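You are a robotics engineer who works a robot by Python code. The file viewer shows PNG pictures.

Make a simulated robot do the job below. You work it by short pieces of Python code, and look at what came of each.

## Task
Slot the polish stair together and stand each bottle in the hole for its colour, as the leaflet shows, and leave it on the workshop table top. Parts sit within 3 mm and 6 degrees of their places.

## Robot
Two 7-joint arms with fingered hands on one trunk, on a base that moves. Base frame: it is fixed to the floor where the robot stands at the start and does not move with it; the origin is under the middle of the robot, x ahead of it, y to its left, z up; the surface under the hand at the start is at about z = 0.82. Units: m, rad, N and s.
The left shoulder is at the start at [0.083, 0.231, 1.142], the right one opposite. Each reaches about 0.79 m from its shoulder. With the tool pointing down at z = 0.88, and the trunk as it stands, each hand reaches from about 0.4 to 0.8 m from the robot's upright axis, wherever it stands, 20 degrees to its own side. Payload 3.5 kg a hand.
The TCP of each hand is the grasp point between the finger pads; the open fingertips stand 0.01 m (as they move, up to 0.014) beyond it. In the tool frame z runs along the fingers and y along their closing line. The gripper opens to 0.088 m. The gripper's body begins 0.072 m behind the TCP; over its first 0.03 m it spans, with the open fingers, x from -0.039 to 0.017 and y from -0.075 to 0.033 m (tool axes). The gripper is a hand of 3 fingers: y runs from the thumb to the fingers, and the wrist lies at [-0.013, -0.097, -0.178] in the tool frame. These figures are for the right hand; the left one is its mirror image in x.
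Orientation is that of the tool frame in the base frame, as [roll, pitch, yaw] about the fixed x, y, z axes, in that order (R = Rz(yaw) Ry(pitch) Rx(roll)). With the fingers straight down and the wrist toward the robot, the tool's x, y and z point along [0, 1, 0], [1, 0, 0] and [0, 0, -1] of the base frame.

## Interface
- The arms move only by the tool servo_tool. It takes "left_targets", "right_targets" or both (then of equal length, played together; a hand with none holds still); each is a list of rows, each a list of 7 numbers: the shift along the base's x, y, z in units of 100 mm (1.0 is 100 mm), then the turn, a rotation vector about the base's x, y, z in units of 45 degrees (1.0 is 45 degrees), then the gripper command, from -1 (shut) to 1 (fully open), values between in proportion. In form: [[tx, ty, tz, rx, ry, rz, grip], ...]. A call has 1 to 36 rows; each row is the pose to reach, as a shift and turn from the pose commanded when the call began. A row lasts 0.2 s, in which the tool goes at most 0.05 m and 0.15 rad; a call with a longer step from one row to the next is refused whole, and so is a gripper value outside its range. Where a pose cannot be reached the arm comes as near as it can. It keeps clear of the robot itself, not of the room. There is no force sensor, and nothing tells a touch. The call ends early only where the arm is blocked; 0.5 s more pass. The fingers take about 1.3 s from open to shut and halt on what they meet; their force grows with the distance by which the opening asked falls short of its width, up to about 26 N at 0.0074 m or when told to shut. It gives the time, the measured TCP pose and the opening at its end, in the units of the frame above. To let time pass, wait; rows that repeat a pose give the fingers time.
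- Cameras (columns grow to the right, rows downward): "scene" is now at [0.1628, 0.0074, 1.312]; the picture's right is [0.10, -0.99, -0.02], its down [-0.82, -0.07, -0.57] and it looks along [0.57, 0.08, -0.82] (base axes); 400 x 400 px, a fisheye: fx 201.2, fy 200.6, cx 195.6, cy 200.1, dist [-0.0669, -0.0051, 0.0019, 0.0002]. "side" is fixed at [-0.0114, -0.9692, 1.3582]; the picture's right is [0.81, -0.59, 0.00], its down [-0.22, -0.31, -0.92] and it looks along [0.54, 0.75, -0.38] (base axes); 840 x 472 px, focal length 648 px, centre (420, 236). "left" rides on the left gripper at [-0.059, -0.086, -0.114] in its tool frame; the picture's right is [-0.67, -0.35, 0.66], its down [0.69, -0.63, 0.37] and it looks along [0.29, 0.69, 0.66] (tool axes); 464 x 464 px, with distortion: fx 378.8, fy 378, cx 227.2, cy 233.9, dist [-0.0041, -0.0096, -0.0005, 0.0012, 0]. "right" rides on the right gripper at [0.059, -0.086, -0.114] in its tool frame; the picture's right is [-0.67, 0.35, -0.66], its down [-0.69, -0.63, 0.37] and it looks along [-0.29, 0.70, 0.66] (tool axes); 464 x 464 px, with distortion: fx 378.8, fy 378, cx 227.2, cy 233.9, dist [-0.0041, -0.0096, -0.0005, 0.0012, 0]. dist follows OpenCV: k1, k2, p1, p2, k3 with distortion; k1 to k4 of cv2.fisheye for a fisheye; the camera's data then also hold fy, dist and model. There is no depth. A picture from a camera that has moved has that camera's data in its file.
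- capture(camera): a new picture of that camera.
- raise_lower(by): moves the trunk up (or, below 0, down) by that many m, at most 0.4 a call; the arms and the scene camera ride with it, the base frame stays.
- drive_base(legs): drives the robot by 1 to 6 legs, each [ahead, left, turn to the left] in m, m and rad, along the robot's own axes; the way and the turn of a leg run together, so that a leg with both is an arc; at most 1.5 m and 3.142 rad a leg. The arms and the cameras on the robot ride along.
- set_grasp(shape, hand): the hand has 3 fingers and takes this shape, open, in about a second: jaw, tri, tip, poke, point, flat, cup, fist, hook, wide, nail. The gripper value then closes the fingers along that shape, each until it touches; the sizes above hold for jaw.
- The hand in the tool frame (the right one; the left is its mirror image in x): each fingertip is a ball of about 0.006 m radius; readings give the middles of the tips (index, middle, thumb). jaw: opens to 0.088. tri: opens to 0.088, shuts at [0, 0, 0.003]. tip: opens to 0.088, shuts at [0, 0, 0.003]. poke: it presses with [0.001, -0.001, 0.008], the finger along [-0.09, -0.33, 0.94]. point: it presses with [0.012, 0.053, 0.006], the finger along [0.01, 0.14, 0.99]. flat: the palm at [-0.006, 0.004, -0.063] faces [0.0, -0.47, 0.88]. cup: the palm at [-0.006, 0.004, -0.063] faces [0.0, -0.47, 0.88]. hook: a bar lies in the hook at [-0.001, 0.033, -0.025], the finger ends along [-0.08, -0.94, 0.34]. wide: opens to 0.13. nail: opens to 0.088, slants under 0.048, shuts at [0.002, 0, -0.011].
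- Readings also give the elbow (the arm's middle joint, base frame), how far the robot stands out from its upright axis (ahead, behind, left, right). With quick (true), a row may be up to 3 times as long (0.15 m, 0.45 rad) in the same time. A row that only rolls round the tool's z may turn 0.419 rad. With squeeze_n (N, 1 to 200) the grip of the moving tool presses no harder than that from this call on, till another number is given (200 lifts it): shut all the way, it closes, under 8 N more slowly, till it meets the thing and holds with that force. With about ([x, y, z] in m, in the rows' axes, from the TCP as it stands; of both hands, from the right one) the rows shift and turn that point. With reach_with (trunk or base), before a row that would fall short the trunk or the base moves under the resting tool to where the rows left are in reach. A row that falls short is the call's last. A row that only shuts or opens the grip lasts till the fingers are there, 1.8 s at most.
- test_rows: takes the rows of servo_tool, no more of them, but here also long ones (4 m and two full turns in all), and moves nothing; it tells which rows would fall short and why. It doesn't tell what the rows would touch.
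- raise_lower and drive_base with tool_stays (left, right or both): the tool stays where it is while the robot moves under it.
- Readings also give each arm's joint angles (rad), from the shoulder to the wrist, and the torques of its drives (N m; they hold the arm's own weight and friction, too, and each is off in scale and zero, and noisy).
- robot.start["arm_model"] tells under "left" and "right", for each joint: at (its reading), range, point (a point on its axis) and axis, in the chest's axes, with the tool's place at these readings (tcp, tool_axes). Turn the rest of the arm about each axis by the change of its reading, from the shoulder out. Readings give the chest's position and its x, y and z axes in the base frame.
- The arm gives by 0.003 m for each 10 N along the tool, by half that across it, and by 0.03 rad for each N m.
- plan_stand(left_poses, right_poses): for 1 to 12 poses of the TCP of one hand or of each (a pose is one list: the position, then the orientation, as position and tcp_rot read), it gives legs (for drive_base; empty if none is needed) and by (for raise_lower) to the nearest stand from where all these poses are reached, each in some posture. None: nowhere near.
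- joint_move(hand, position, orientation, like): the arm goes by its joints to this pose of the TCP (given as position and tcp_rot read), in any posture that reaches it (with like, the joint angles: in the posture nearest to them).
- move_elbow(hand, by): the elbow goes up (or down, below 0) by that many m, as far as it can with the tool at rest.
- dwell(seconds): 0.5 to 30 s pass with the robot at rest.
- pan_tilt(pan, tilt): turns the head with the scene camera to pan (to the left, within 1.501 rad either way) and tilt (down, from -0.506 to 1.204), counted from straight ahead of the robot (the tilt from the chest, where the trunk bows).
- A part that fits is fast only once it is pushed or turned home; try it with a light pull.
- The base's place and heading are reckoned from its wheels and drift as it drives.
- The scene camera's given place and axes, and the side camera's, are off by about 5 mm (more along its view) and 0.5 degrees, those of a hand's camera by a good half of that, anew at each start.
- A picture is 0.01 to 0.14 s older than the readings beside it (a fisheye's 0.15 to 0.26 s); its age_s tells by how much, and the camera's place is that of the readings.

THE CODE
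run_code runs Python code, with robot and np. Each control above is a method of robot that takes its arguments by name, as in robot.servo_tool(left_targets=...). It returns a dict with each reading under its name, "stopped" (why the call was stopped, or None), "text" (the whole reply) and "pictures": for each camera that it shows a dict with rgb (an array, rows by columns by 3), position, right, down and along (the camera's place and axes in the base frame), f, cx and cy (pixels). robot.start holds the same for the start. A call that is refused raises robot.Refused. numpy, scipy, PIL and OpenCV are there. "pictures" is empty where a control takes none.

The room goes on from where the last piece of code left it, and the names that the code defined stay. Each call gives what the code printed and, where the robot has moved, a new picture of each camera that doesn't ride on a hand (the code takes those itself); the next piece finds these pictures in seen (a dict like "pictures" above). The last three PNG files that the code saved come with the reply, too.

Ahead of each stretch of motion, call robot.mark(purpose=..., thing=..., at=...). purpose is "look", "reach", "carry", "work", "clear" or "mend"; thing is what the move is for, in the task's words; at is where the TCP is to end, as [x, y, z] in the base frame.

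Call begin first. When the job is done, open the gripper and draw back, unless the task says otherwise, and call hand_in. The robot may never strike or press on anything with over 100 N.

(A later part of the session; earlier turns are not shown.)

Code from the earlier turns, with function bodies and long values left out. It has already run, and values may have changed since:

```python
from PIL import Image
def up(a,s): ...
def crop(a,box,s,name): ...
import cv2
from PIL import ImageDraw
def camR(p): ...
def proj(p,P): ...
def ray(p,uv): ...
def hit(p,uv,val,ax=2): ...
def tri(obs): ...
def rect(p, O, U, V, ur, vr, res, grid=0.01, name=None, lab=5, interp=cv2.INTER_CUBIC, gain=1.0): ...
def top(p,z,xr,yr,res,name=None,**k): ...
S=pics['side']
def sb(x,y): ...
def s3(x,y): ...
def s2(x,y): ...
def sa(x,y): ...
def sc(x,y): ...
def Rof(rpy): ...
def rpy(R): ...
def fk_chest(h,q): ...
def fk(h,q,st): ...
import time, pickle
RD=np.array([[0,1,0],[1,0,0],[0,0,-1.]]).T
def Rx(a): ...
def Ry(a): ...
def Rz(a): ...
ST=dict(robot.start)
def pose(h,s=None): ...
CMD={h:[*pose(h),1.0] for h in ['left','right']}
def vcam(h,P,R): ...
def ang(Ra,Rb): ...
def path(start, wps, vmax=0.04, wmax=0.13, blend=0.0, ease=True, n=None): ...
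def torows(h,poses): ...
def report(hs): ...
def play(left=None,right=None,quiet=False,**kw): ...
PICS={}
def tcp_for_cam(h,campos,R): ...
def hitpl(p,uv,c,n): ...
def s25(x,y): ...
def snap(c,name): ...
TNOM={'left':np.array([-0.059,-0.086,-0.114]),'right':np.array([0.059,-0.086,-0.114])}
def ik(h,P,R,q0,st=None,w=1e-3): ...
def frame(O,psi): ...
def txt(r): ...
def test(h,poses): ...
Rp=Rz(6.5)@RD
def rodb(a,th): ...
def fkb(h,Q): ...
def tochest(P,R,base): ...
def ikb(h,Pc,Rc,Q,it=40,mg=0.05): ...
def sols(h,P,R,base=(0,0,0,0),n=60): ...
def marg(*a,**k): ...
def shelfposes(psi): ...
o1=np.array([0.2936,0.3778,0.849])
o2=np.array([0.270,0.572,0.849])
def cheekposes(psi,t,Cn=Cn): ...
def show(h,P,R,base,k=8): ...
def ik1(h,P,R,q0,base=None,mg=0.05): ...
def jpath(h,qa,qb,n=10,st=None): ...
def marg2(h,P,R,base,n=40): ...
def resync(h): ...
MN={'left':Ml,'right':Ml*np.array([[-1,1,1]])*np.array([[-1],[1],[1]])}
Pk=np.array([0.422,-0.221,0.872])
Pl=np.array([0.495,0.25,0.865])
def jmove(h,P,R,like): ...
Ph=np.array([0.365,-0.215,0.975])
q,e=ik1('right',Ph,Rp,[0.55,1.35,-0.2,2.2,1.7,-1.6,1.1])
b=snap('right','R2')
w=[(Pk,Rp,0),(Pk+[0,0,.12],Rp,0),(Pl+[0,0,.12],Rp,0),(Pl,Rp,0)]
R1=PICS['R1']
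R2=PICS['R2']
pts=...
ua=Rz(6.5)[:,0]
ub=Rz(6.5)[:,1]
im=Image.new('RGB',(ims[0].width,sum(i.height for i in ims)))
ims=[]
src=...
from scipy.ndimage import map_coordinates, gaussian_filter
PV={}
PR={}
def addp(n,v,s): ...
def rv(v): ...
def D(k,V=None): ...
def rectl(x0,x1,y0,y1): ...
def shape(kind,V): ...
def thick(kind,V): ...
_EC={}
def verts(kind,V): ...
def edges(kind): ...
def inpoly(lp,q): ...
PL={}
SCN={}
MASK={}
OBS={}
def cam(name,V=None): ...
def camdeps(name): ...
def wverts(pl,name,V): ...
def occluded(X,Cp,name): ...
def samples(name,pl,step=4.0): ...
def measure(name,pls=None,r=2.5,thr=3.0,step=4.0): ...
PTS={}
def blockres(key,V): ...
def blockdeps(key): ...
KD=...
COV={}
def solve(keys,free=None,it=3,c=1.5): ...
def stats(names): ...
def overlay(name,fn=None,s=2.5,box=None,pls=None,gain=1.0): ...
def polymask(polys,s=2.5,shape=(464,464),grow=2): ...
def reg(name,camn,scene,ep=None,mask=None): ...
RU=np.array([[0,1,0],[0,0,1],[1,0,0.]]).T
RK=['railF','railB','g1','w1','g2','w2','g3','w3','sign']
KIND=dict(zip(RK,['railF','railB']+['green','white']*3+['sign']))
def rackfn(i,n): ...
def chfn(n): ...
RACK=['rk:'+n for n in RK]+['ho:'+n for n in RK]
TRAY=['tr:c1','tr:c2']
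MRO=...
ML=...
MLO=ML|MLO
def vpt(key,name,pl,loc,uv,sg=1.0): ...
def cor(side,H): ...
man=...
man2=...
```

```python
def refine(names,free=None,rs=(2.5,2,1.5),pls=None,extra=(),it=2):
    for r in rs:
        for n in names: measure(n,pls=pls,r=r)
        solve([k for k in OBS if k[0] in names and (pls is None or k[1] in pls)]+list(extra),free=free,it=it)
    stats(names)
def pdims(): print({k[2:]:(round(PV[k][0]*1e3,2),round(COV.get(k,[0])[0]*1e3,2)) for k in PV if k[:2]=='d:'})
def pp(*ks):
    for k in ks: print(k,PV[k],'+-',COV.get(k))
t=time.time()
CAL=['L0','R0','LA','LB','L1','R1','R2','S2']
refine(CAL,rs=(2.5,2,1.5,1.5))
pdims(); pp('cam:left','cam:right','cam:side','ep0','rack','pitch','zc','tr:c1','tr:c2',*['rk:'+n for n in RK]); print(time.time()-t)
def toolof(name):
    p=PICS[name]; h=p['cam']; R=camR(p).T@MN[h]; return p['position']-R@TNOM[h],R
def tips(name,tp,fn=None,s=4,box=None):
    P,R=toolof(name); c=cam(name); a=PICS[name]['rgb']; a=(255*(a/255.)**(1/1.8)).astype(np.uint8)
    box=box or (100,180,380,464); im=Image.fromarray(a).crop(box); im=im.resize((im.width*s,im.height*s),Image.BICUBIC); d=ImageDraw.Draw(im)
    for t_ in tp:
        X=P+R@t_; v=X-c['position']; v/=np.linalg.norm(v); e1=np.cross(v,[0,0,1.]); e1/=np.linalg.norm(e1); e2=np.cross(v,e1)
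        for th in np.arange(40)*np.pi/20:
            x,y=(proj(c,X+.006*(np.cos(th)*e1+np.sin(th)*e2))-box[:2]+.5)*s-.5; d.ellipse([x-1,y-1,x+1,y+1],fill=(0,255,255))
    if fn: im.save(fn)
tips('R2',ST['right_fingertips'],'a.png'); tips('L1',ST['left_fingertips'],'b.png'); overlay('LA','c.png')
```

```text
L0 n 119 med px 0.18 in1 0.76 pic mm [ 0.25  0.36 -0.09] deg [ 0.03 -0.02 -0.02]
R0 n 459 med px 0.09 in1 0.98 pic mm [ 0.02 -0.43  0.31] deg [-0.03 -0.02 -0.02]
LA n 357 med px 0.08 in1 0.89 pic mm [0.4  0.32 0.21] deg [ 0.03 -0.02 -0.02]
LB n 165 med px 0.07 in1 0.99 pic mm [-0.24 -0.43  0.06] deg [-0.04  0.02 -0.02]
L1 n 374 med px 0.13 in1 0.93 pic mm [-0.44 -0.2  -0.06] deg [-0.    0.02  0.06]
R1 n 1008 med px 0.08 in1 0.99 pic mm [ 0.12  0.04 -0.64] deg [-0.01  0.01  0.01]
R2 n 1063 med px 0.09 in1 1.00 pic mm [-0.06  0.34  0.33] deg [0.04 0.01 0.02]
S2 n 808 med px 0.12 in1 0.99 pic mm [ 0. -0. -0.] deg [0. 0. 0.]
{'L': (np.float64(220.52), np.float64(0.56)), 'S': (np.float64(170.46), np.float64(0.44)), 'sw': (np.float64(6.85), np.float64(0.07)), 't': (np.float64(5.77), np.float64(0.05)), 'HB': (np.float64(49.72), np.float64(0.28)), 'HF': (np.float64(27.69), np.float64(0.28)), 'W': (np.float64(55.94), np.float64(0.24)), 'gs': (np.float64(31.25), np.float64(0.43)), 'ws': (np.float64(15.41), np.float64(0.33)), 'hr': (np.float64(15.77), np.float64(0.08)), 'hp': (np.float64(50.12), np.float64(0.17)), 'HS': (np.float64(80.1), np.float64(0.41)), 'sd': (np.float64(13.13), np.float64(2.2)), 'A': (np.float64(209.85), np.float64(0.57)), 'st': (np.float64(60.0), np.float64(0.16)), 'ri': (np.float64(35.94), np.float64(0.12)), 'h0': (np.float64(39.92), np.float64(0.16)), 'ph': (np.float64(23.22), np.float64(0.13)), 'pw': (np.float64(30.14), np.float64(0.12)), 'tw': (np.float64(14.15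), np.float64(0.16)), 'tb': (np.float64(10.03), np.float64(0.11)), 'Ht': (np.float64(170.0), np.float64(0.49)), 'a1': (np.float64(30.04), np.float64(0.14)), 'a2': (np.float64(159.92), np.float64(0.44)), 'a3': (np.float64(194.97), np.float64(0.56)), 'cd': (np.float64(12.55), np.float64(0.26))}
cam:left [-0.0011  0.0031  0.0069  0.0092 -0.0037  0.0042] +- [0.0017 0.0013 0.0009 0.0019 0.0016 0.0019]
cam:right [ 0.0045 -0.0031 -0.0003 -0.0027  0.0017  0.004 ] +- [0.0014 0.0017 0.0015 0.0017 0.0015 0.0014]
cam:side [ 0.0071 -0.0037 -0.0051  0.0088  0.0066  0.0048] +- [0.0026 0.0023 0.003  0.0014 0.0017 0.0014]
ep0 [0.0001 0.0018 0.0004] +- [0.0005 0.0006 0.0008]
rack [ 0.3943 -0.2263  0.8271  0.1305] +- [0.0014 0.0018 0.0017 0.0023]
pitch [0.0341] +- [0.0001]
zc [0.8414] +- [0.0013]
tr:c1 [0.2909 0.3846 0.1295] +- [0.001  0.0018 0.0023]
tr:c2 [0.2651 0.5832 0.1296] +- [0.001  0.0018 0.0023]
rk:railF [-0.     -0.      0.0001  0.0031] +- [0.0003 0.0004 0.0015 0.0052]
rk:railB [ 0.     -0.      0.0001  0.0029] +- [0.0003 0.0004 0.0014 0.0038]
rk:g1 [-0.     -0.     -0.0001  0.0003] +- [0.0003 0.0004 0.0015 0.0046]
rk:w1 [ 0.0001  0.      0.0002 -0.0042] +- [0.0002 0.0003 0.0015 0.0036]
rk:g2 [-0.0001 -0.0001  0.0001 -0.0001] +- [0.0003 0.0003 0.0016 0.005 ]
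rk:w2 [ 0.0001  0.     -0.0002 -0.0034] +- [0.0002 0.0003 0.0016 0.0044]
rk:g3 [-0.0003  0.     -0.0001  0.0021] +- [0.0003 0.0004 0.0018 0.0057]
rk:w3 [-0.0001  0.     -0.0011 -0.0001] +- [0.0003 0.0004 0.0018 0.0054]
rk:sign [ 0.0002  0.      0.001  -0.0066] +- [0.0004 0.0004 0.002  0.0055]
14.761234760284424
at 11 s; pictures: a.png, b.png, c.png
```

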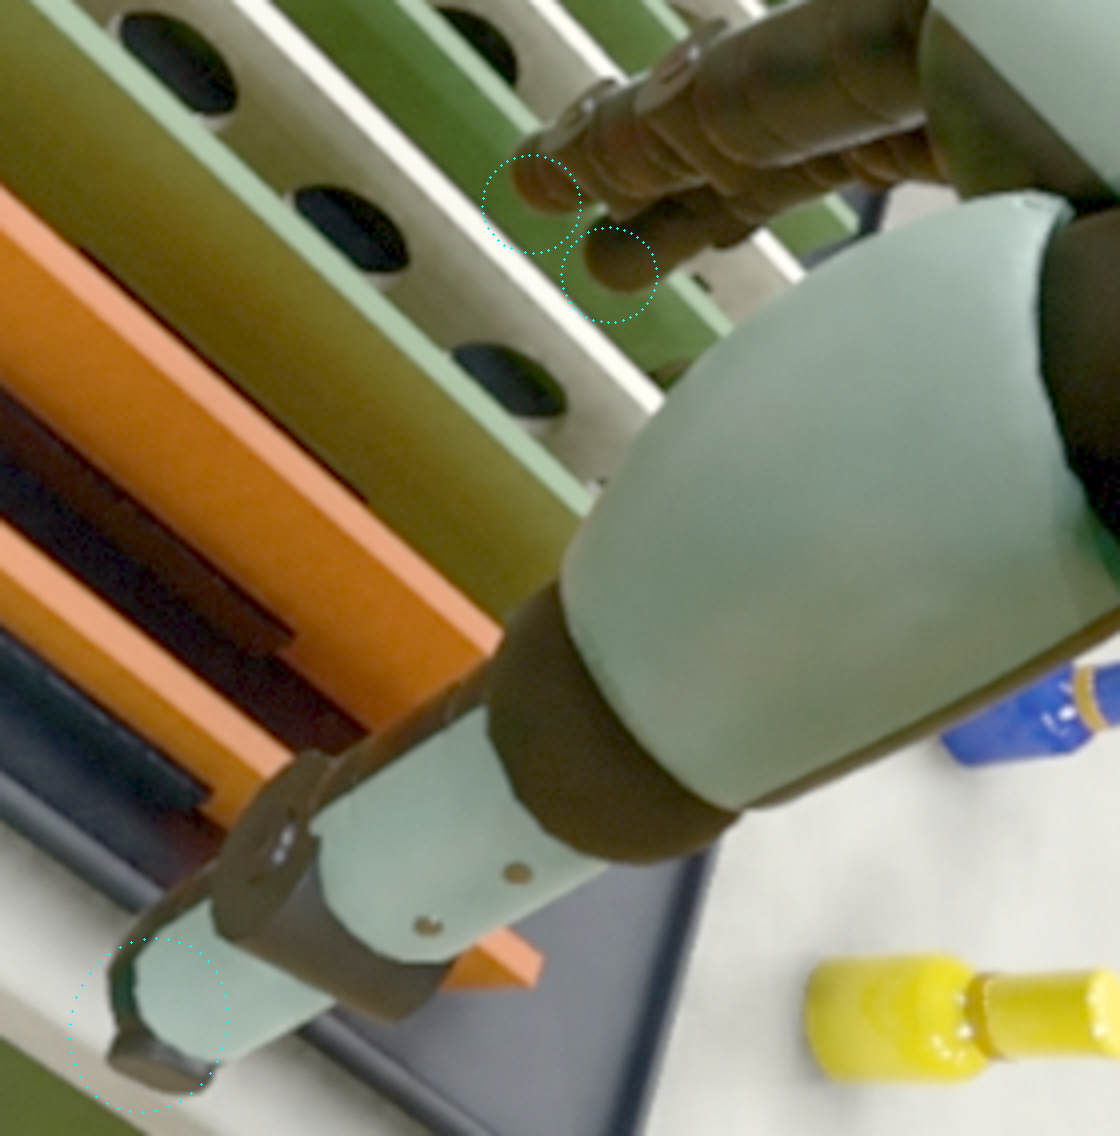

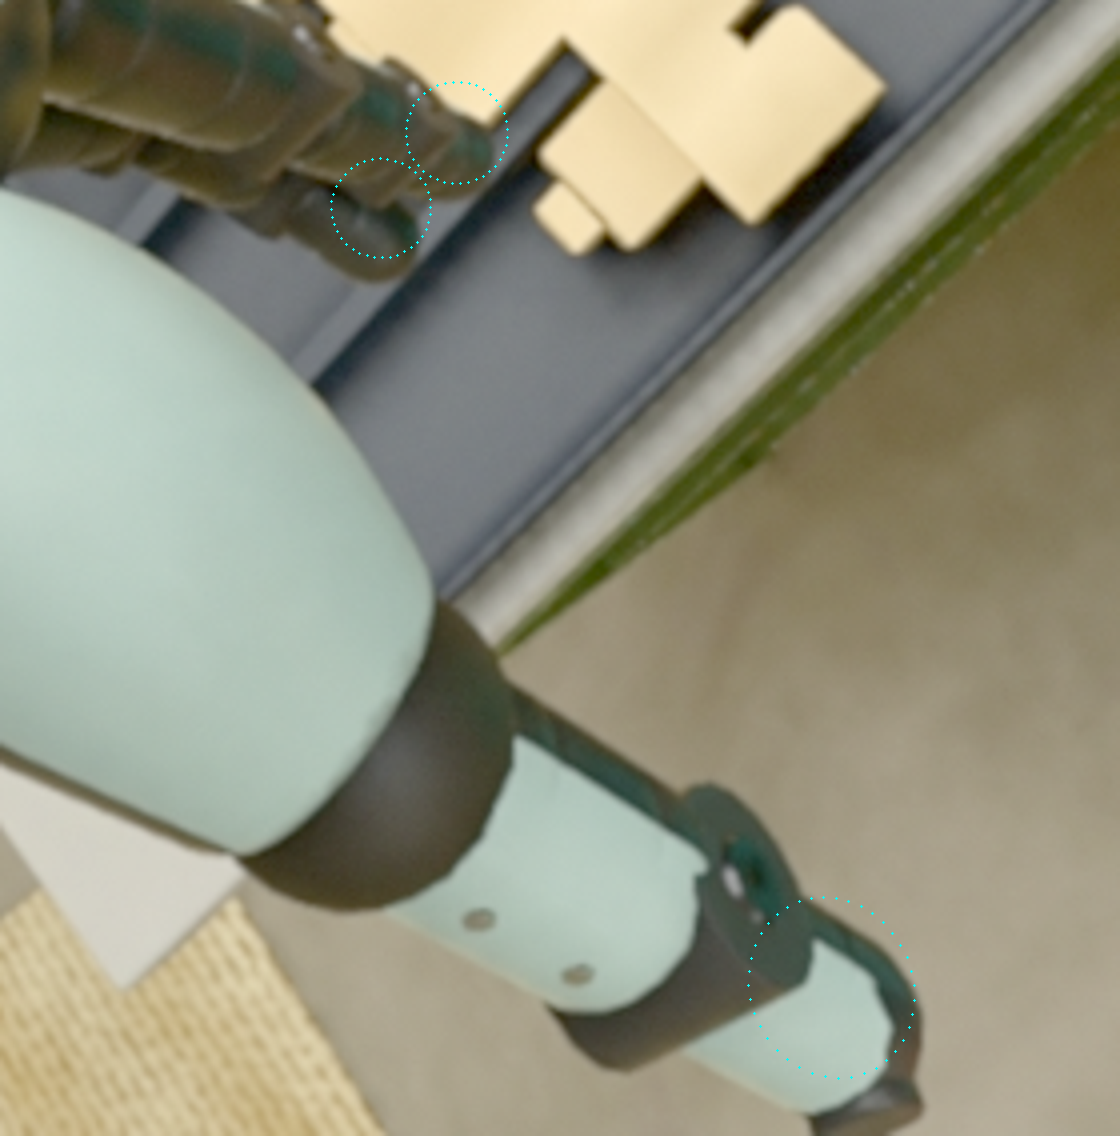

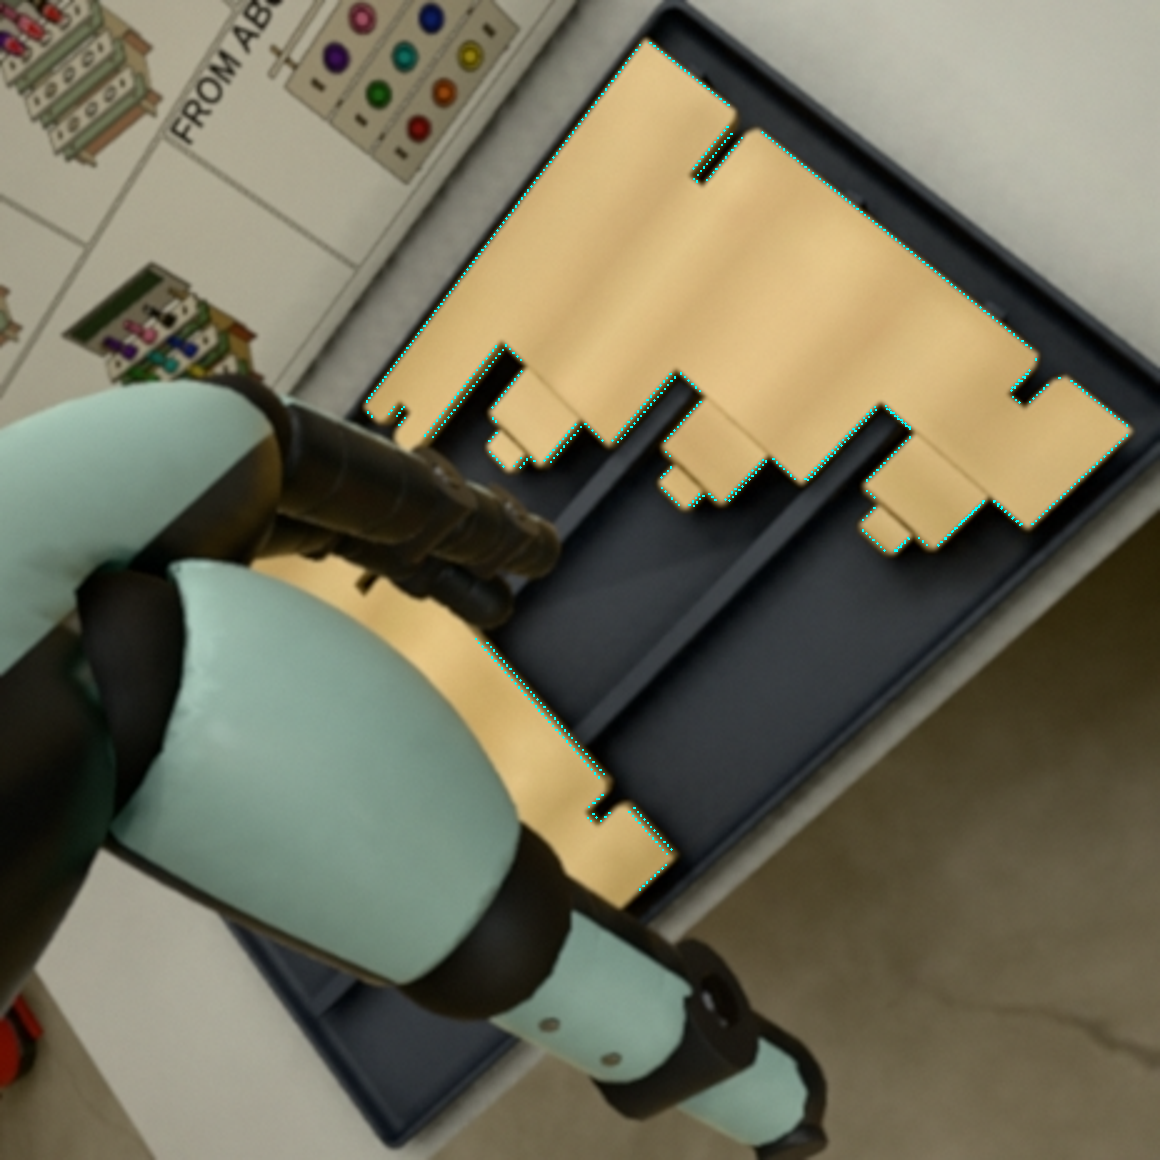

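```python
for k,v in dict(L=.22,S=.17,t=.006,HB=.05,HF=.028,W=.056,hp=.05,HS=.08,A=.21,st=.06,ri=.036,h0=.04,pw=.03,Ht=.17,a1=.03,a2=.16,a3=.195).items(): addp('d:'+k,[v],0.00005)
reg('R0b','right',RACK,'ep0',MRO)
def t4(x,y): return (100+(x+.5)/4-.5,180+(y+.5)/4-.5)
addp('tipoff',np.zeros(3),0.001)
def handpt(key,name,fn,deps,uv,sg):
    h=PICS[name]['cam']; P,R=toolof(name); mir=np.array([-1,1,1]) if h=='left' else np.ones(3)
    def f(V):
        c=V['pic:'+name]; M=PICS[name]['M']; o=PICS[name]['position']; X=P+R@(fn(V)*mir)
        return o+M.T@c[:3]+M.T@rv(c[3:]).T@M@(X-o)
    PTS[key]=(name,f,deps,np.array(uv),sg)
TI={'right':np.array(robot.start['right_fingertips']),'left':np.array(robot.start['left_fingertips'])*[-1,1,1]}
for nm,h,k,uv in [('R2','right',0,t4(547,178)),('R2','right',1,t4(622,255)),('L1','left',0,t4(457,160)),('L1','left',1,t4(382,244))]:
    handpt('tip%s%d'%(h,k),nm,(lambda V,h=h,k=k:TI[h][k]+V['tipoff']),['tipoff'],uv,1.5)
P2,Rr2=toolof('R2')
for i,(ur,ul,dep,sg) in enumerate([(t4(517,873),t4(479,919),0.075,2.5),(t4(428,926),t4(577,974),0.083,2.5),(s25(915,578),s25(171,567),0.06,3),(s25(962,826),s25(114,830),0.055,3),(t4(283,850),t4(733,880),0.09,3)]):
    c=cam('R2'); X=c['position']+ray(c,ur)*dep; addp('hf%d'%i,Rr2.T@(X-P2),0.008)
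    for nm,uv in (('R2',ur),('L1',ul)): handpt('hf%d%s'%(i,nm),nm,(lambda V,i=i:V['hf%d'%i]),['hf%d'%i],uv,sg)
HK=[k for k in PTS if k[:3]=='tip' or k[:2]=='hf']
CAL=['L0','R0','R0b','LA','LB','L1','R1','R2','S2']
for sp_,sr_ in [(0.0002,0.0003),(0.0008,0.002)]:
    for n in CAL[:-1]: PR['pic:'+n]=(np.zeros(6),np.array([sp_]*3+[sr_]*3))
    refine(CAL,rs=(2,1.5),extra=HK)
    print({k:(blockres(k,PV)*PTS[k][4]).round(1).tolist() for k in HK})
    pp('cam:left','cam:right','cam:side','ep0','rack','zc','tr:c1','tipoff')
```

```text
L0 n 118 med px 0.20 in1 0.77 pic mm [ 0.43  0.49 -0.15] deg [ 0.02 -0.02 -0.02]
R0 n 458 med px 0.09 in1 0.99 pic mm [-0.09 -0.49 -0.13] deg [-0.03  0.01 -0.02]
R0b n 469 med px 0.10 in1 1.00 pic mm [ 0.24 -0.04  0.3 ] deg [ 0.   -0.02  0.  ]
LA n 357 med px 0.11 in1 0.88 pic mm [0.25 0.18 0.31] deg [ 0.01 -0.01  0.  ]
LB n 163 med px 0.08 in1 0.99 pic mm [ 0.04 -0.29  0.21] deg [-0.02  0.    0.  ]
L1 n 373 med px 0.18 in1 0.92 pic mm [-0.39  0.02 -0.35] deg [-0.01  0.02  0.01]
R1 n 1008 med px 0.10 in1 0.99 pic mm [-0.01  0.17 -0.45] deg [-0.    0.01  0.  ]
R2 n 1060 med px 0.10 in1 1.00 pic mm [0.17 0.04 0.33] deg [0.02 0.   0.02]
S2 n 807 med px 0.15 in1 0.98 pic mm [ 0. -0. -0.] deg [0. 0. 0.]
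{'tipright0': [-1.5, 2.4], 'tipright1': [-0.6, 1.2], 'tipleft0': [-1.2, -1.9], 'tipleft1': [-1.5, -3.9], 'hf0R2': [-1.4, 1.8], 'hf0L1': [-1.3, -1.7], 'hf1R2': [-1.3, 2.2], 'hf1L1': [-1.2, -2.1], 'hf2R2': [-2.1, 2.2], 'hf2L1': [-1.9, -2.1], 'hf3R2': [-2.1, -0.7], 'hf3L1': [-1.9, 0.6], 'hf4R2': [-1.1, 1.6], 'hf4L1': [-1.1, -1.6]}
cam:left [-0.0016  0.0012  0.009   0.0121 -0.0099  0.0007] +- [0.0006 0.0005 0.0005 0.0014 0.0011 0.001 ]
cam:right [ 0.0023  0.001   0.003  -0.0054 -0.0002  0.0008] +- [0.0006 0.0005 0.0009 0.0012 0.001  0.0009]
cam:side [ 0.0075 -0.0004 -0.0047  0.0094  0.0061  0.0037] +- [0.0016 0.0015 0.0011 0.0012 0.0011 0.0011]
ep0 [-0.0003  0.0014  0.0012] +- [0.0002 0.0002 0.0004]
rack [ 0.3944 -0.2278  0.8235  0.1285] +- [0.0008 0.0006 0.0007 0.0018]
zc [0.8381] +- [0.0005]
tr:c1 [0.2906 0.3828 0.1294] +- [0.0006 0.0004 0.0014]
tipoff [-0.0004 -0.0009  0.0009] +- [0.0005 0.0008 0.0008]
L0 n 121 med px 0.37 in1 0.74 pic mm [ 1.19  1.62 -0.34] deg [ 0.2  -0.17 -0.13]
R0 n 460 med px 0.08 in1 0.99 pic mm [-0.09 -0.52  0.08] deg [-0.07 -0.01 -0.04]
R0b n 475 med px 0.08 in1 0.99 pic mm [ 0.22 -0.41  0.75] deg [-0.02 -0.03  0.04]
LA n 357 med px 0.10 in1 0.89 pic mm [ 0.64  0.73 -0.02] deg [0.07 0.01 0.01]
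LB n 164 med px 0.07 in1 0.99 pic mm [-0.11 -0.81  1.24] deg [-0.12  0.04  0.03]
L1 n 374 med px 0.15 in1 0.93 pic mm [-0.39 -0.01 -0.37] deg [-0.    0.03  0.08]
R1 n 1011 med px 0.08 in1 0.99 pic mm [ 0.4  -0.01 -0.95] deg [-0.02 -0.01 -0.01]
R2 n 1061 med px 0.12 in1 0.99 pic mm [ 0.69 -0.26  0.  ] deg [ 0.07 -0.    0.01]
S2 n 808 med px 0.11 in1 0.99 pic mm [ 0.  0. -0.] deg [0. 0. 0.]
{'tipright0': [-0.5, 1.2], 'tipright1': [0.1, -0.3], 'tipleft0': [-0.4, 0.5], 'tipleft1': [-0.4, -1.8], 'hf0R2': [-0.0, 0.8], 'hf0L1': [-0.1, -0.8], 'hf1R2': [0.0, 1.1], 'hf1L1': [-0.0, -1.0], 'hf2R2': [-0.9, 1.0], 'hf2L1': [-0.9, -1.0], 'hf3R2': [-1.0, -1.8], 'hf3L1': [-0.9, 1.6], 'hf4R2': [0.2, 0.3], 'hf4L1': [0.1, -0.3]}
cam:left [-0.0012  0.0002  0.0059  0.0073 -0.0044 -0.0014] +- [0.0008 0.0008 0.0012 0.002  0.0017 0.002 ]
cam:right [ 0.0019 -0.0004 -0.0001  0.0011 -0.0011  0.    ] +- [0.0008 0.0007 0.0014 0.0018 0.0017 0.0014]
cam:side [ 0.0011  0.0001 -0.0062  0.0077  0.0016  0.0006] +- [0.0022 0.0017 0.0016 0.0012 0.0015 0.0013]
ep0 [-0.0004  0.001  -0.0002] +- [0.0007 0.0008 0.0012]
rack [ 0.3918 -0.2275  0.8257  0.1243] +- [0.0013 0.0009 0.0012 0.0022]
zc [0.8422] +- [0.0012]
tr:c1 [0.2916 0.3819 0.1237] +- [0.0012 0.0009 0.0024]
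tipoff [ 0.     -0.0004  0.0003] +- [0.0007 0.0009 0.0009]
at 11 s; pictures: none, as the robot has not moved
```

```python
NS=np.array([0.0006]*3+[0.0012]*3)
for n in CAL[:-1]: PR['pic:'+n]=(np.zeros(6),NS.copy())
_reg=reg
def reg(name,camn,scene,ep=None,mask=None):
    _reg(name,camn,scene,ep,mask)
    if camn!='side': PR['pic:'+name]=(np.zeros(6),NS.copy())
refine(CAL,rs=(1.5,),extra=HK); pp('cam:left','cam:right','rack','zc')
def place(pl,name=None): return PL[pl][1](PV,name)
def G(op): return op/0.044-1
t_,R_=place('rk:railB'); yawR=np.degrees(PV['rack'][3]); Rp=Rz(yawR)@RD
Pg=t_+[0,0,0.050-0.008]; print(Pg,yawR)
robot.mark(purpose='reach',thing='back rail',at=Pg.tolist())
play(right=path(CMD['right'],[(Pg+[0,0,0.035],Rp,G(0.018))],vmax=0.02))
print(ST['right_fingertips'],resync('right')[0])
b=snap('right','R3'); up(b['rgb'],2.5).save('a.png'); s=snap('side','S3'); crop(s['rgb'],(290,200,440,370),7,'b.png')
```

```text
L0 n 119 med px 0.30 in1 0.73 pic mm [ 1.21  1.5  -0.41] deg [ 0.12 -0.12 -0.09]
R0 n 461 med px 0.08 in1 0.99 pic mm [-0.07 -0.62  0.05] deg [-0.06 -0.   -0.03]
R0b n 475 med px 0.08 in1 0.99 pic mm [ 0.22 -0.37  0.74] deg [-0.02 -0.03  0.03]
LA n 357 med px 0.10 in1 0.89 pic mm [0.48 0.65 0.07] deg [0.05 0.   0.01]
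LB n 163 med px 0.06 in1 0.99 pic mm [-0.09 -0.81  1.01] deg [-0.08  0.02  0.02]
L1 n 373 med px 0.15 in1 0.93 pic mm [-0.47 -0.01 -0.38] deg [-0.01  0.05  0.06]
R1 n 1010 med px 0.08 in1 0.99 pic mm [ 0.29  0.09 -0.88] deg [-0.02  0.   -0.01]
R2 n 1061 med px 0.12 in1 0.99 pic mm [ 0.57 -0.18  0.11] deg [0.07 0.   0.02]
S2 n 808 med px 0.11 in1 0.99 pic mm [ 0.  0. -0.] deg [0. 0. 0.]
cam:left [-0.0012  0.0004  0.0067  0.0087 -0.0055 -0.0013] +- [0.0007 0.0007 0.001  0.0018 0.0014 0.0017]
cam:right [ 0.0019 -0.0001  0.0006 -0.0003 -0.0013  0.0005] +- [0.0007 0.0007 0.0012 0.0016 0.0014 0.0012]
rack [ 0.3924 -0.2276  0.8251  0.1255] +- [0.0012 0.0008 0.0011 0.002 ]
zc [0.8412] +- [0.001]
[ 0.4262 -0.2234  0.8671] 7.187803406887526
right pos [ 0.4271 -0.2231  0.9008] err mm [ 0.9  0.3 -1.3] rot err deg [ 0.04  0.15 -0.24] open 0.023 q [0.494, 1.288, -0.25, 2.047, 1.419, -1.41, 0.993]
t 12.7
[[0.0059, 0.013, 0.002], [-0.0088, 0.0161, 0.0025], [0.0004, -0.0148, 0.0023]] [ 0.4271 -0.2247  0.902 ]
at 13 s; pictures: scene, side, a.png, b.png
```

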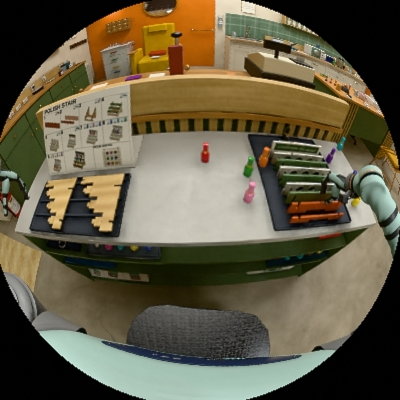

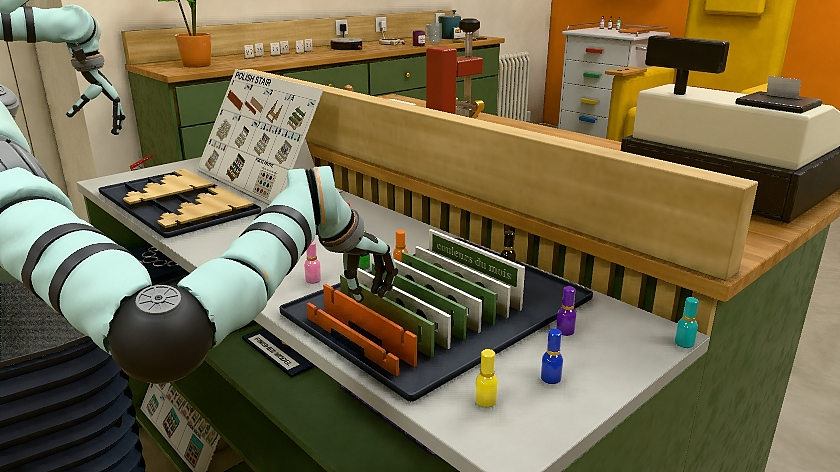

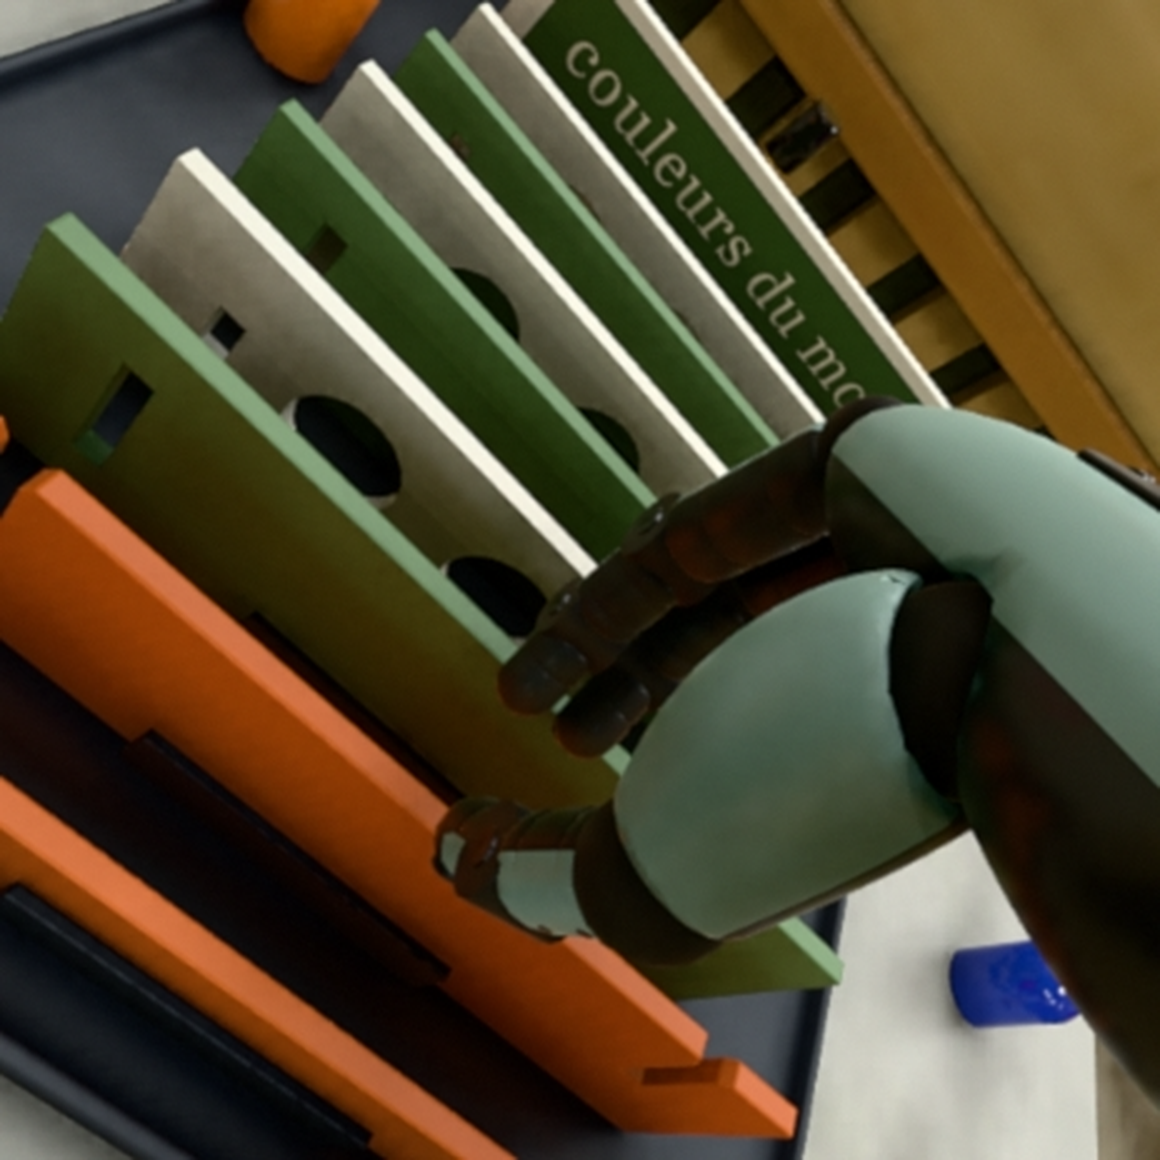

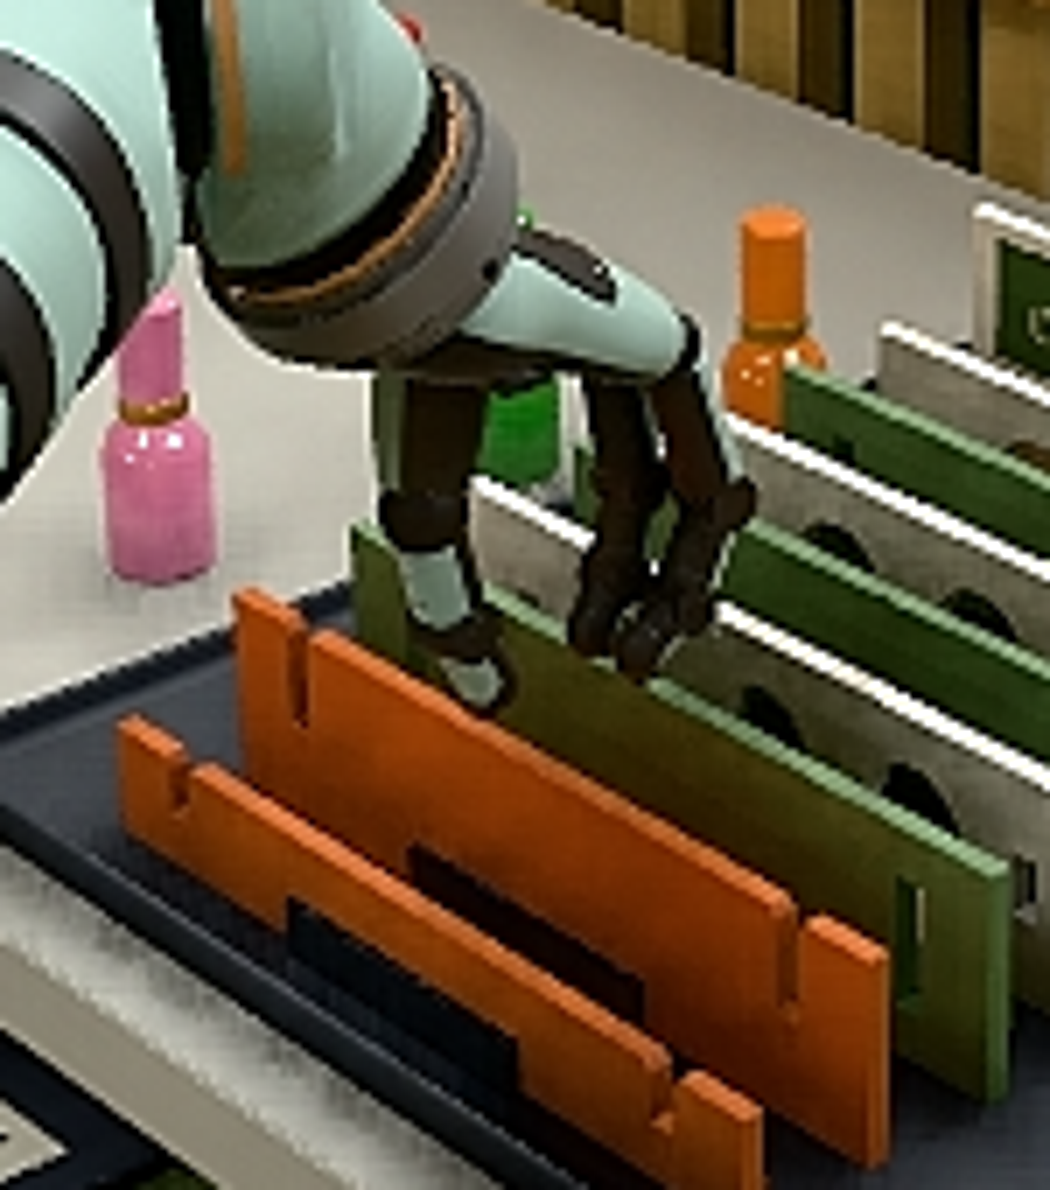

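```python
MRC=polymask([[(498,680),(545,600),(600,560),(650,495),(820,425),(870,393),(1000,410),(1160,480),(1160,1160),(1090,1050),(965,835),(725,945),(660,968),(600,940),(540,942),(455,890),(430,850),(440,805),(480,760),(470,720)]],grow=3)
MLC=np.roll(MRC[:,::-1],-12,1).copy(); MLC[:,-12:]=False; MLC|=np.roll(MLC,-6,1)&(np.arange(464)<440)
reg('R3','right',RACK,None,MRC)
refine(['R3'],free=lambda n:n=='pic:R3',rs=(3,2))
CAL.append('R3'); refine(CAL,rs=(1.5,),extra=HK); pp('cam:right','rack')
def intool(name,pl):
    # pose of a part in the true tool frame of that picture's hand
    c=cam(name); h=PICS[name]['cam']; P,R=truetool(name); t,Rr=place(pl,name); return R.T@(t-P),R.T@Rr
def truetool(name,V=None):
    V=V or PV; p=PICS[name]; P,R=toolof(name); c=V['pic:'+name]; M=p.setdefault('M',camR(p)); A=M.T@rv(c[3:]).T@M
    return p['position']+M.T@c[:3]+A@(P-p['position']),A@R
t_,R_=intool('R3','rk:railB'); print(t_+R_@[0,0.05,0],R_)
P,R=truetool('R3'); print(P,CMD['right'][0])
PICS['S3']['cam']='side'; reg('S3','side',[])
def s7(x,y): return (290+(x+.5)/7-.5,200+(y+.5)/7-.5)
ims=[rect(cam('S3'),P+R@[x,0,0],R[:,1],R[:,2],(-.06,.06),(-.09,.03),0.0002,grid=0.005,lab=2,gain=1.8) for x in (0.006,-0.012)]
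im=Image.new('RGB',(1200,600)); im.paste(ims[0],(0,0)); im.paste(ims[1],(600,0)); im.save('a.png')
tips('R3',ST['right_fingertips'],'b.png',s=5,box=(150,180,330,400))
```

```text
R3 n 1230 med px 0.16 in1 0.99 pic mm [-0.11 -0.95  0.84] deg [ 0.07 -0.07  0.07]
L0 n 117 med px 0.22 in1 0.75 pic mm [ 1.3   1.55 -0.46] deg [ 0.12 -0.13 -0.09]
R0 n 461 med px 0.08 in1 0.98 pic mm [-0.06 -0.64  0.03] deg [-0.07  0.   -0.04]
R0b n 475 med px 0.09 in1 1.00 pic mm [ 0.22 -0.42  0.71] deg [-0.02 -0.03  0.03]
LA n 357 med px 0.10 in1 0.89 pic mm [0.43 0.63 0.08] deg [0.05 0.   0.01]
LB n 162 med px 0.07 in1 0.99 pic mm [-0.07 -0.85  1.05] deg [-0.09  0.03  0.02]
L1 n 374 med px 0.15 in1 0.93 pic mm [-0.43  0.07 -0.41] deg [-0.01  0.05  0.06]
R1 n 1010 med px 0.08 in1 0.99 pic mm [ 0.36  0.16 -1.15] deg [-0.02  0.01 -0.02]
R2 n 1061 med px 0.11 in1 1.00 pic mm [ 0.61  0.2  -0.14] deg [0.04 0.02 0.  ]
S2 n 808 med px 0.11 in1 0.99 pic mm [ 0.  0. -0.] deg [0. 0. 0.]
R3 n 1227 med px 0.13 in1 1.00 pic mm [-0.04 -0.48  0.6 ] deg [ 0.04 -0.04  0.03]
cam:right [ 0.0018 -0.0003  0.0008  0.0007 -0.0012  0.0008] +- [0.0007 0.0007 0.0012 0.0013 0.0011 0.0011]
rack [ 0.392  -0.2278  0.825   0.1251] +- [0.0011 0.0007 0.001  0.002 ]
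[ 0.0013 -0.0019  0.0268] [[ 1.     -0.0004  0.0019]
 [-0.0019 -0.0056  1.    ]
 [-0.0004 -1.     -0.0056]]
[ 0.4278 -0.2246  0.9018] [ 0.4262 -0.2234  0.9021]
at 13 s; pictures: a.png, b.png
```

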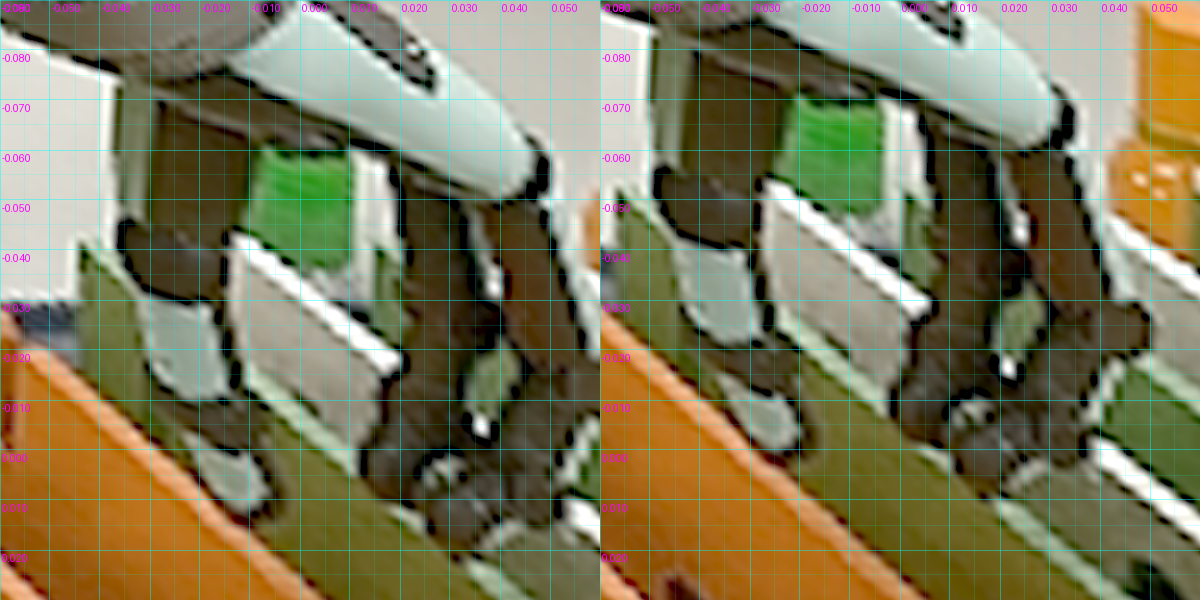

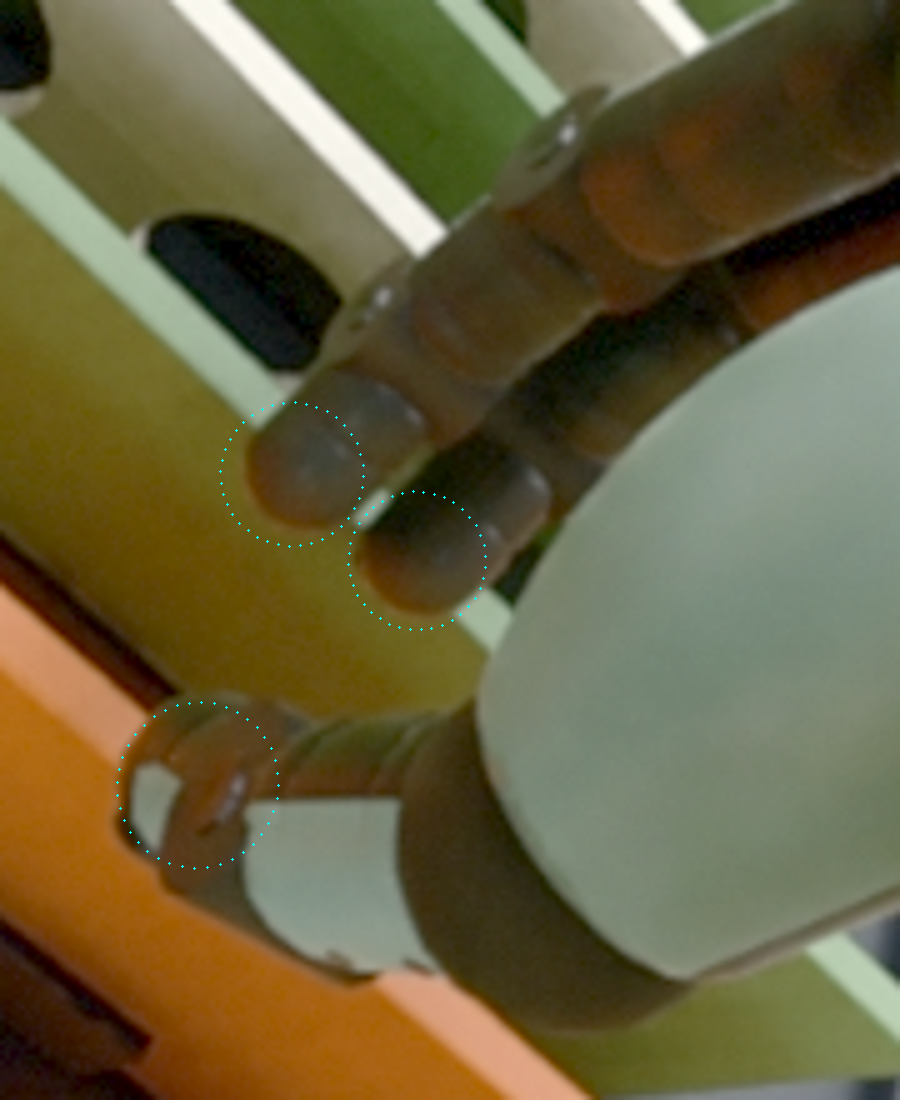

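```python
src2=r'''
_verts0=verts; _edges0=edges
def verts(kind,V):
    if kind!='bottle': return _verts0(kind,V)
    d=lambda k: V['d:'+k][0]; rb,rc,H=d('br'),d('cr'),d('bH'); v=[]
    for s in (1,-1): v+=[(0,s*rb,0.005),(0,s*rb,0.030),(0,s*rc,H-0.027),(0,s*rc,H-0.004)]
    for a in np.radians(np.linspace(-60,60,4)): v.append(((rb-d('bb'))*np.cos(a)/0.96,(rb-d('bb'))*np.sin(a)/0.96,0))
    for a in np.radians(np.linspace(125,235,3)): v.append(((rc-d('cb'))*np.cos(a)/0.93,(rc-d('cb'))*np.sin(a)/0.93,H))
    return np.array(v),None
def edges(kind):
    if kind!='bottle': return _edges0(kind)
    return np.array([(0,1),(2,3),(4,5),(6,7),(8,9),(9,10),(10,11),(12,13),(13,14)])
_occ0=occluded
def occluded(X,Cp,name):
    sv=SCN[name]; SCN[name]=[p for p in sv if PL[p][0]!='bottle']
    try: occ=_occ0(X,Cp,name)
    finally: SCN[name]=sv
    d=Cp-X; d/=np.linalg.norm(d,axis=1,keepdims=True)
    for p in sv:
        if PL[p][0]!='bottle': continue
        t,_=PL[p][1](PV,name); w=t[:2]-X[:,:2]; s=(w*d[:,:2]).sum(1)/((d[:,:2]**2).sum(1)+1e-9); Q=X+d*s[:,None]
        r=np.hypot(*(Q[:,:2]-t[:2]).T); z=Q[:,2]-t[2]
        occ|=(np.linalg.norm(w,axis=1)>0.018)&(s>0)&(z>-0.01)&(((r<0.016)&(z<0.055))|((r<0.01)&(z<0.09)))
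    return occ
KD['bottle']='br cr bH bb cb'.split()
'''
exec(src2)
for k,(v,s) in dict(br=(.0145,.001),cr=(.0085,.001),bH=(.08,.004),bb=(.001,.0004),cb=(.001,.0004)).items(): addp('d:'+k,[v],s)
addp('zt',[0.821],.006)
def botfn(n,ontray):
    def f(V,name=None):
        e=V[n]; t=np.array([e[0],e[1],V['rack'][2] if ontray else V['zt'][0]])
        if name is None: return t,np.eye(3)
        v=PICS[name]['position']-PV[n][:2].tolist().__add__([0]); return t,rv([0,0,np.arctan2(v[1],v[0])])
    return f
BT=dict(red=[('S2',sb(228,42)),('L0',s2(499,672))],green=[('S2',sb(274,121)),('L0',s2(750,571))],pink=[('S2',sb(122,157)),('L0',s2(908,777))],orange=[('S2',sb(391,124)),('L0',s2(775,419)),('R2',s25(408,42))],
  yellow=[('S2',sb(654,485)),('R0',s2(245,710))],blue=[('S2',sb(855,425)),('R0',s2(360,574))],purple=[('S2',sb(899,296)),('R0',s2(352,383))],teal=[('S2',sb(1266,328)),('C1',s3(999,430))],black=[('S2',sb(719,124)),('R0',s2(178,90))])
solve([k for k in PTS if PTS[k][0]=='C1'],free=lambda n:n=='cam:scene')
for n,o in BT.items():
    X,e=tri([(cam(a),uv) for a,uv in o]); print(n,X,e); addp('b:'+n,X[:2],.01); tr=n in('orange','black'); PL['b:'+n]=('bottle',botfn('b:'+n,tr),['b:'+n,'rack' if tr else 'zt'])
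BOT=['b:'+n for n in BT]
for n in CAL: 
    if n not in('LA','LB','L1'): SCN[n]=[p for p in SCN[n] if p[:2]!='b:']+BOT
refine(CAL,free=lambda n:n[:2]=='b:' or n in('zt','d:br','d:cr','d:bH'),rs=(4,3,2),pls=BOT)
refine(CAL,rs=(2,1.5),extra=HK)
pp('zt','rack','zc','cam:left','cam:right','d:br','d:cr','d:bH','d:bb','d:cb',*BOT)
overlay('L0','a.png',s=3.5,box=(200,20,464,420)); overlay('S2','b.png',s=3,box=(280,180,720,430))
for uv in [(690,0),(900,170),(1155,368)]: print(hit(cam('LA'),s25(*uv),0.832))
```

```text
red [0.5985 0.1462 0.896 ] [array([-1.3,  0.6]), array([-0.8, -2.5])]
green [0.55   0.0027 0.8965] [array([-1.3,  0.6]), array([-1.2, -2.7])]
pink [0.447  0.0073 0.8971] [array([-1.5,  0.3]), array([-1.4, -3.8])]
orange [ 0.5996 -0.0549  0.9015] [array([-1.1,  0.8]), array([-1.1, -2.9]), array([-0.7, -0.3])]
yellow [ 0.4733 -0.4465  0.8967] [array([-0.5,  0.3]), array([ 0.6, -0.4])]
blue [ 0.5807 -0.4619  0.896 ] [array([-0.4,  0.3]), array([ 0.5, -0.3])]
purple [ 0.6922 -0.3864  0.8956] [array([-0.5,  0.6]), array([ 0.8, -0.4])]
teal [ 0.8121 -0.5186  0.898 ] [array([-0.1,  0.1]), array([ 0., -0.])]
black [ 0.7616 -0.1758  0.9034] [array([-0.6,  0.6]), array([ 1.1, -0.6])]
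L0 n 164 med px 0.62 in1 0.71 pic mm [ 1.3   1.55 -0.46] deg [ 0.12 -0.13 -0.09]
R0 n 509 med px 0.09 in1 0.98 pic mm [-0.06 -0.64  0.03] deg [-0.07  0.   -0.04]
R0b n 521 med px 0.09 in1 0.99 pic mm [ 0.22 -0.42  0.71] deg [-0.02 -0.03  0.03]
LA n 357 med px 0.10 in1 0.89 pic mm [0.43 0.63 0.08] deg [0.05 0.   0.01]
LB n 162 med px 0.07 in1 0.99 pic mm [-0.07 -0.85  1.05] deg [-0.09  0.03  0.02]
L1 n 374 med px 0.15 in1 0.93 pic mm [-0.43  0.07 -0.41] deg [-0.01  0.05  0.06]
R1 n 1053 med px 0.08 in1 0.99 pic mm [ 0.36  0.16 -1.15] deg [-0.02  0.01 -0.02]
R2 n 1143 med px 0.12 in1 0.99 pic mm [ 0.61  0.2  -0.14] deg [0.04 0.02 0.  ]
S2 n 902 med px 0.12 in1 0.97 pic mm [ 0.  0. -0.] deg [0. 0. 0.]
R3 n 1265 med px 0.13 in1 0.99 pic mm [-0.04 -0.48  0.6 ] deg [ 0.04 -0.04  0.03]
L0 n 152 med px 0.43 in1 0.79 pic mm [1.49 1.33 0.05] deg [ 0.05 -0.12 -0.14]
R0 n 508 med px 0.09 in1 0.99 pic mm [-0.11 -0.78 -0.06] deg [-0.06 -0.02 -0.03]
R0b n 523 med px 0.09 in1 1.00 pic mm [ 0.2  -0.6   0.66] deg [-0.01 -0.04  0.04]
LA n 357 med px 0.10 in1 0.89 pic mm [ 0.42  0.95 -0.07] deg [0.08 0.01 0.01]
LB n 163 med px 0.08 in1 0.99 pic mm [ 0.23 -1.01  0.83] deg [-0.08  0.    0.06]
L1 n 375 med px 0.15 in1 0.93 pic mm [-0.77  0.2  -0.31] deg [0.01 0.06 0.06]
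R1 n 1052 med px 0.08 in1 0.99 pic mm [ 0.5   0.24 -1.15] deg [-0.02  0.03 -0.03]
R2 n 1141 med px 0.11 in1 0.99 pic mm [ 0.65  0.39 -0.16] deg [ 0.02  0.03 -0.02]
S2 n 906 med px 0.14 in1 0.98 pic mm [ 0.  0. -0.] deg [0. 0. 0.]
R3 n 1268 med px 0.13 in1 0.99 pic mm [-0.01 -0.41  0.56] deg [ 0.04 -0.02  0.03]
zt [0.8201] +- [0.001]
rack [ 0.3917 -0.2278  0.825   0.1245] +- [0.001  0.0007 0.001  0.0018]
zc [0.8409] +- [0.001]
cam:left [-0.0011  0.001   0.0073  0.0053 -0.0053 -0.0054] +- [0.0007 0.0006 0.001  0.0016 0.0014 0.0014]
cam:right [ 0.0018 -0.0001  0.0007  0.0008 -0.0011  0.0005] +- [0.0007 0.0006 0.0011 0.0012 0.001  0.001 ]
d:br [0.014] +- [0.]
d:cr [0.0085] +- [0.]
d:bH [0.0769] +- [0.0003]
d:bb [0.0005] +- [0.0002]
d:cb [0.0008] +- [0.0003]
b:red [0.5987 0.1477] +- [0.001  0.0008]
b:green [0.5508 0.0016] +- [0.001  0.0006]
b:pink [0.4488 0.0061] +- [0.001  0.0007]
b:orange [ 0.6039 -0.0537] +- [0.001  0.0006]
b:yellow [ 0.4728 -0.4477] +- [0.0011 0.0006]
b:blue [ 0.5805 -0.4624] +- [0.0012 0.0006]
b:purple [ 0.6921 -0.3864] +- [0.0011 0.0006]
b:teal [ 0.8146 -0.5174] +- [0.0014 0.0008]
b:black [ 0.7624 -0.1752] +- [0.001  0.0007]
[0.504  0.3868 0.832 ]
[0.4029 0.3766 0.832 ]
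[0.3014 0.3643 0.832 ]
at 13 s; pictures: a.png, b.png
```

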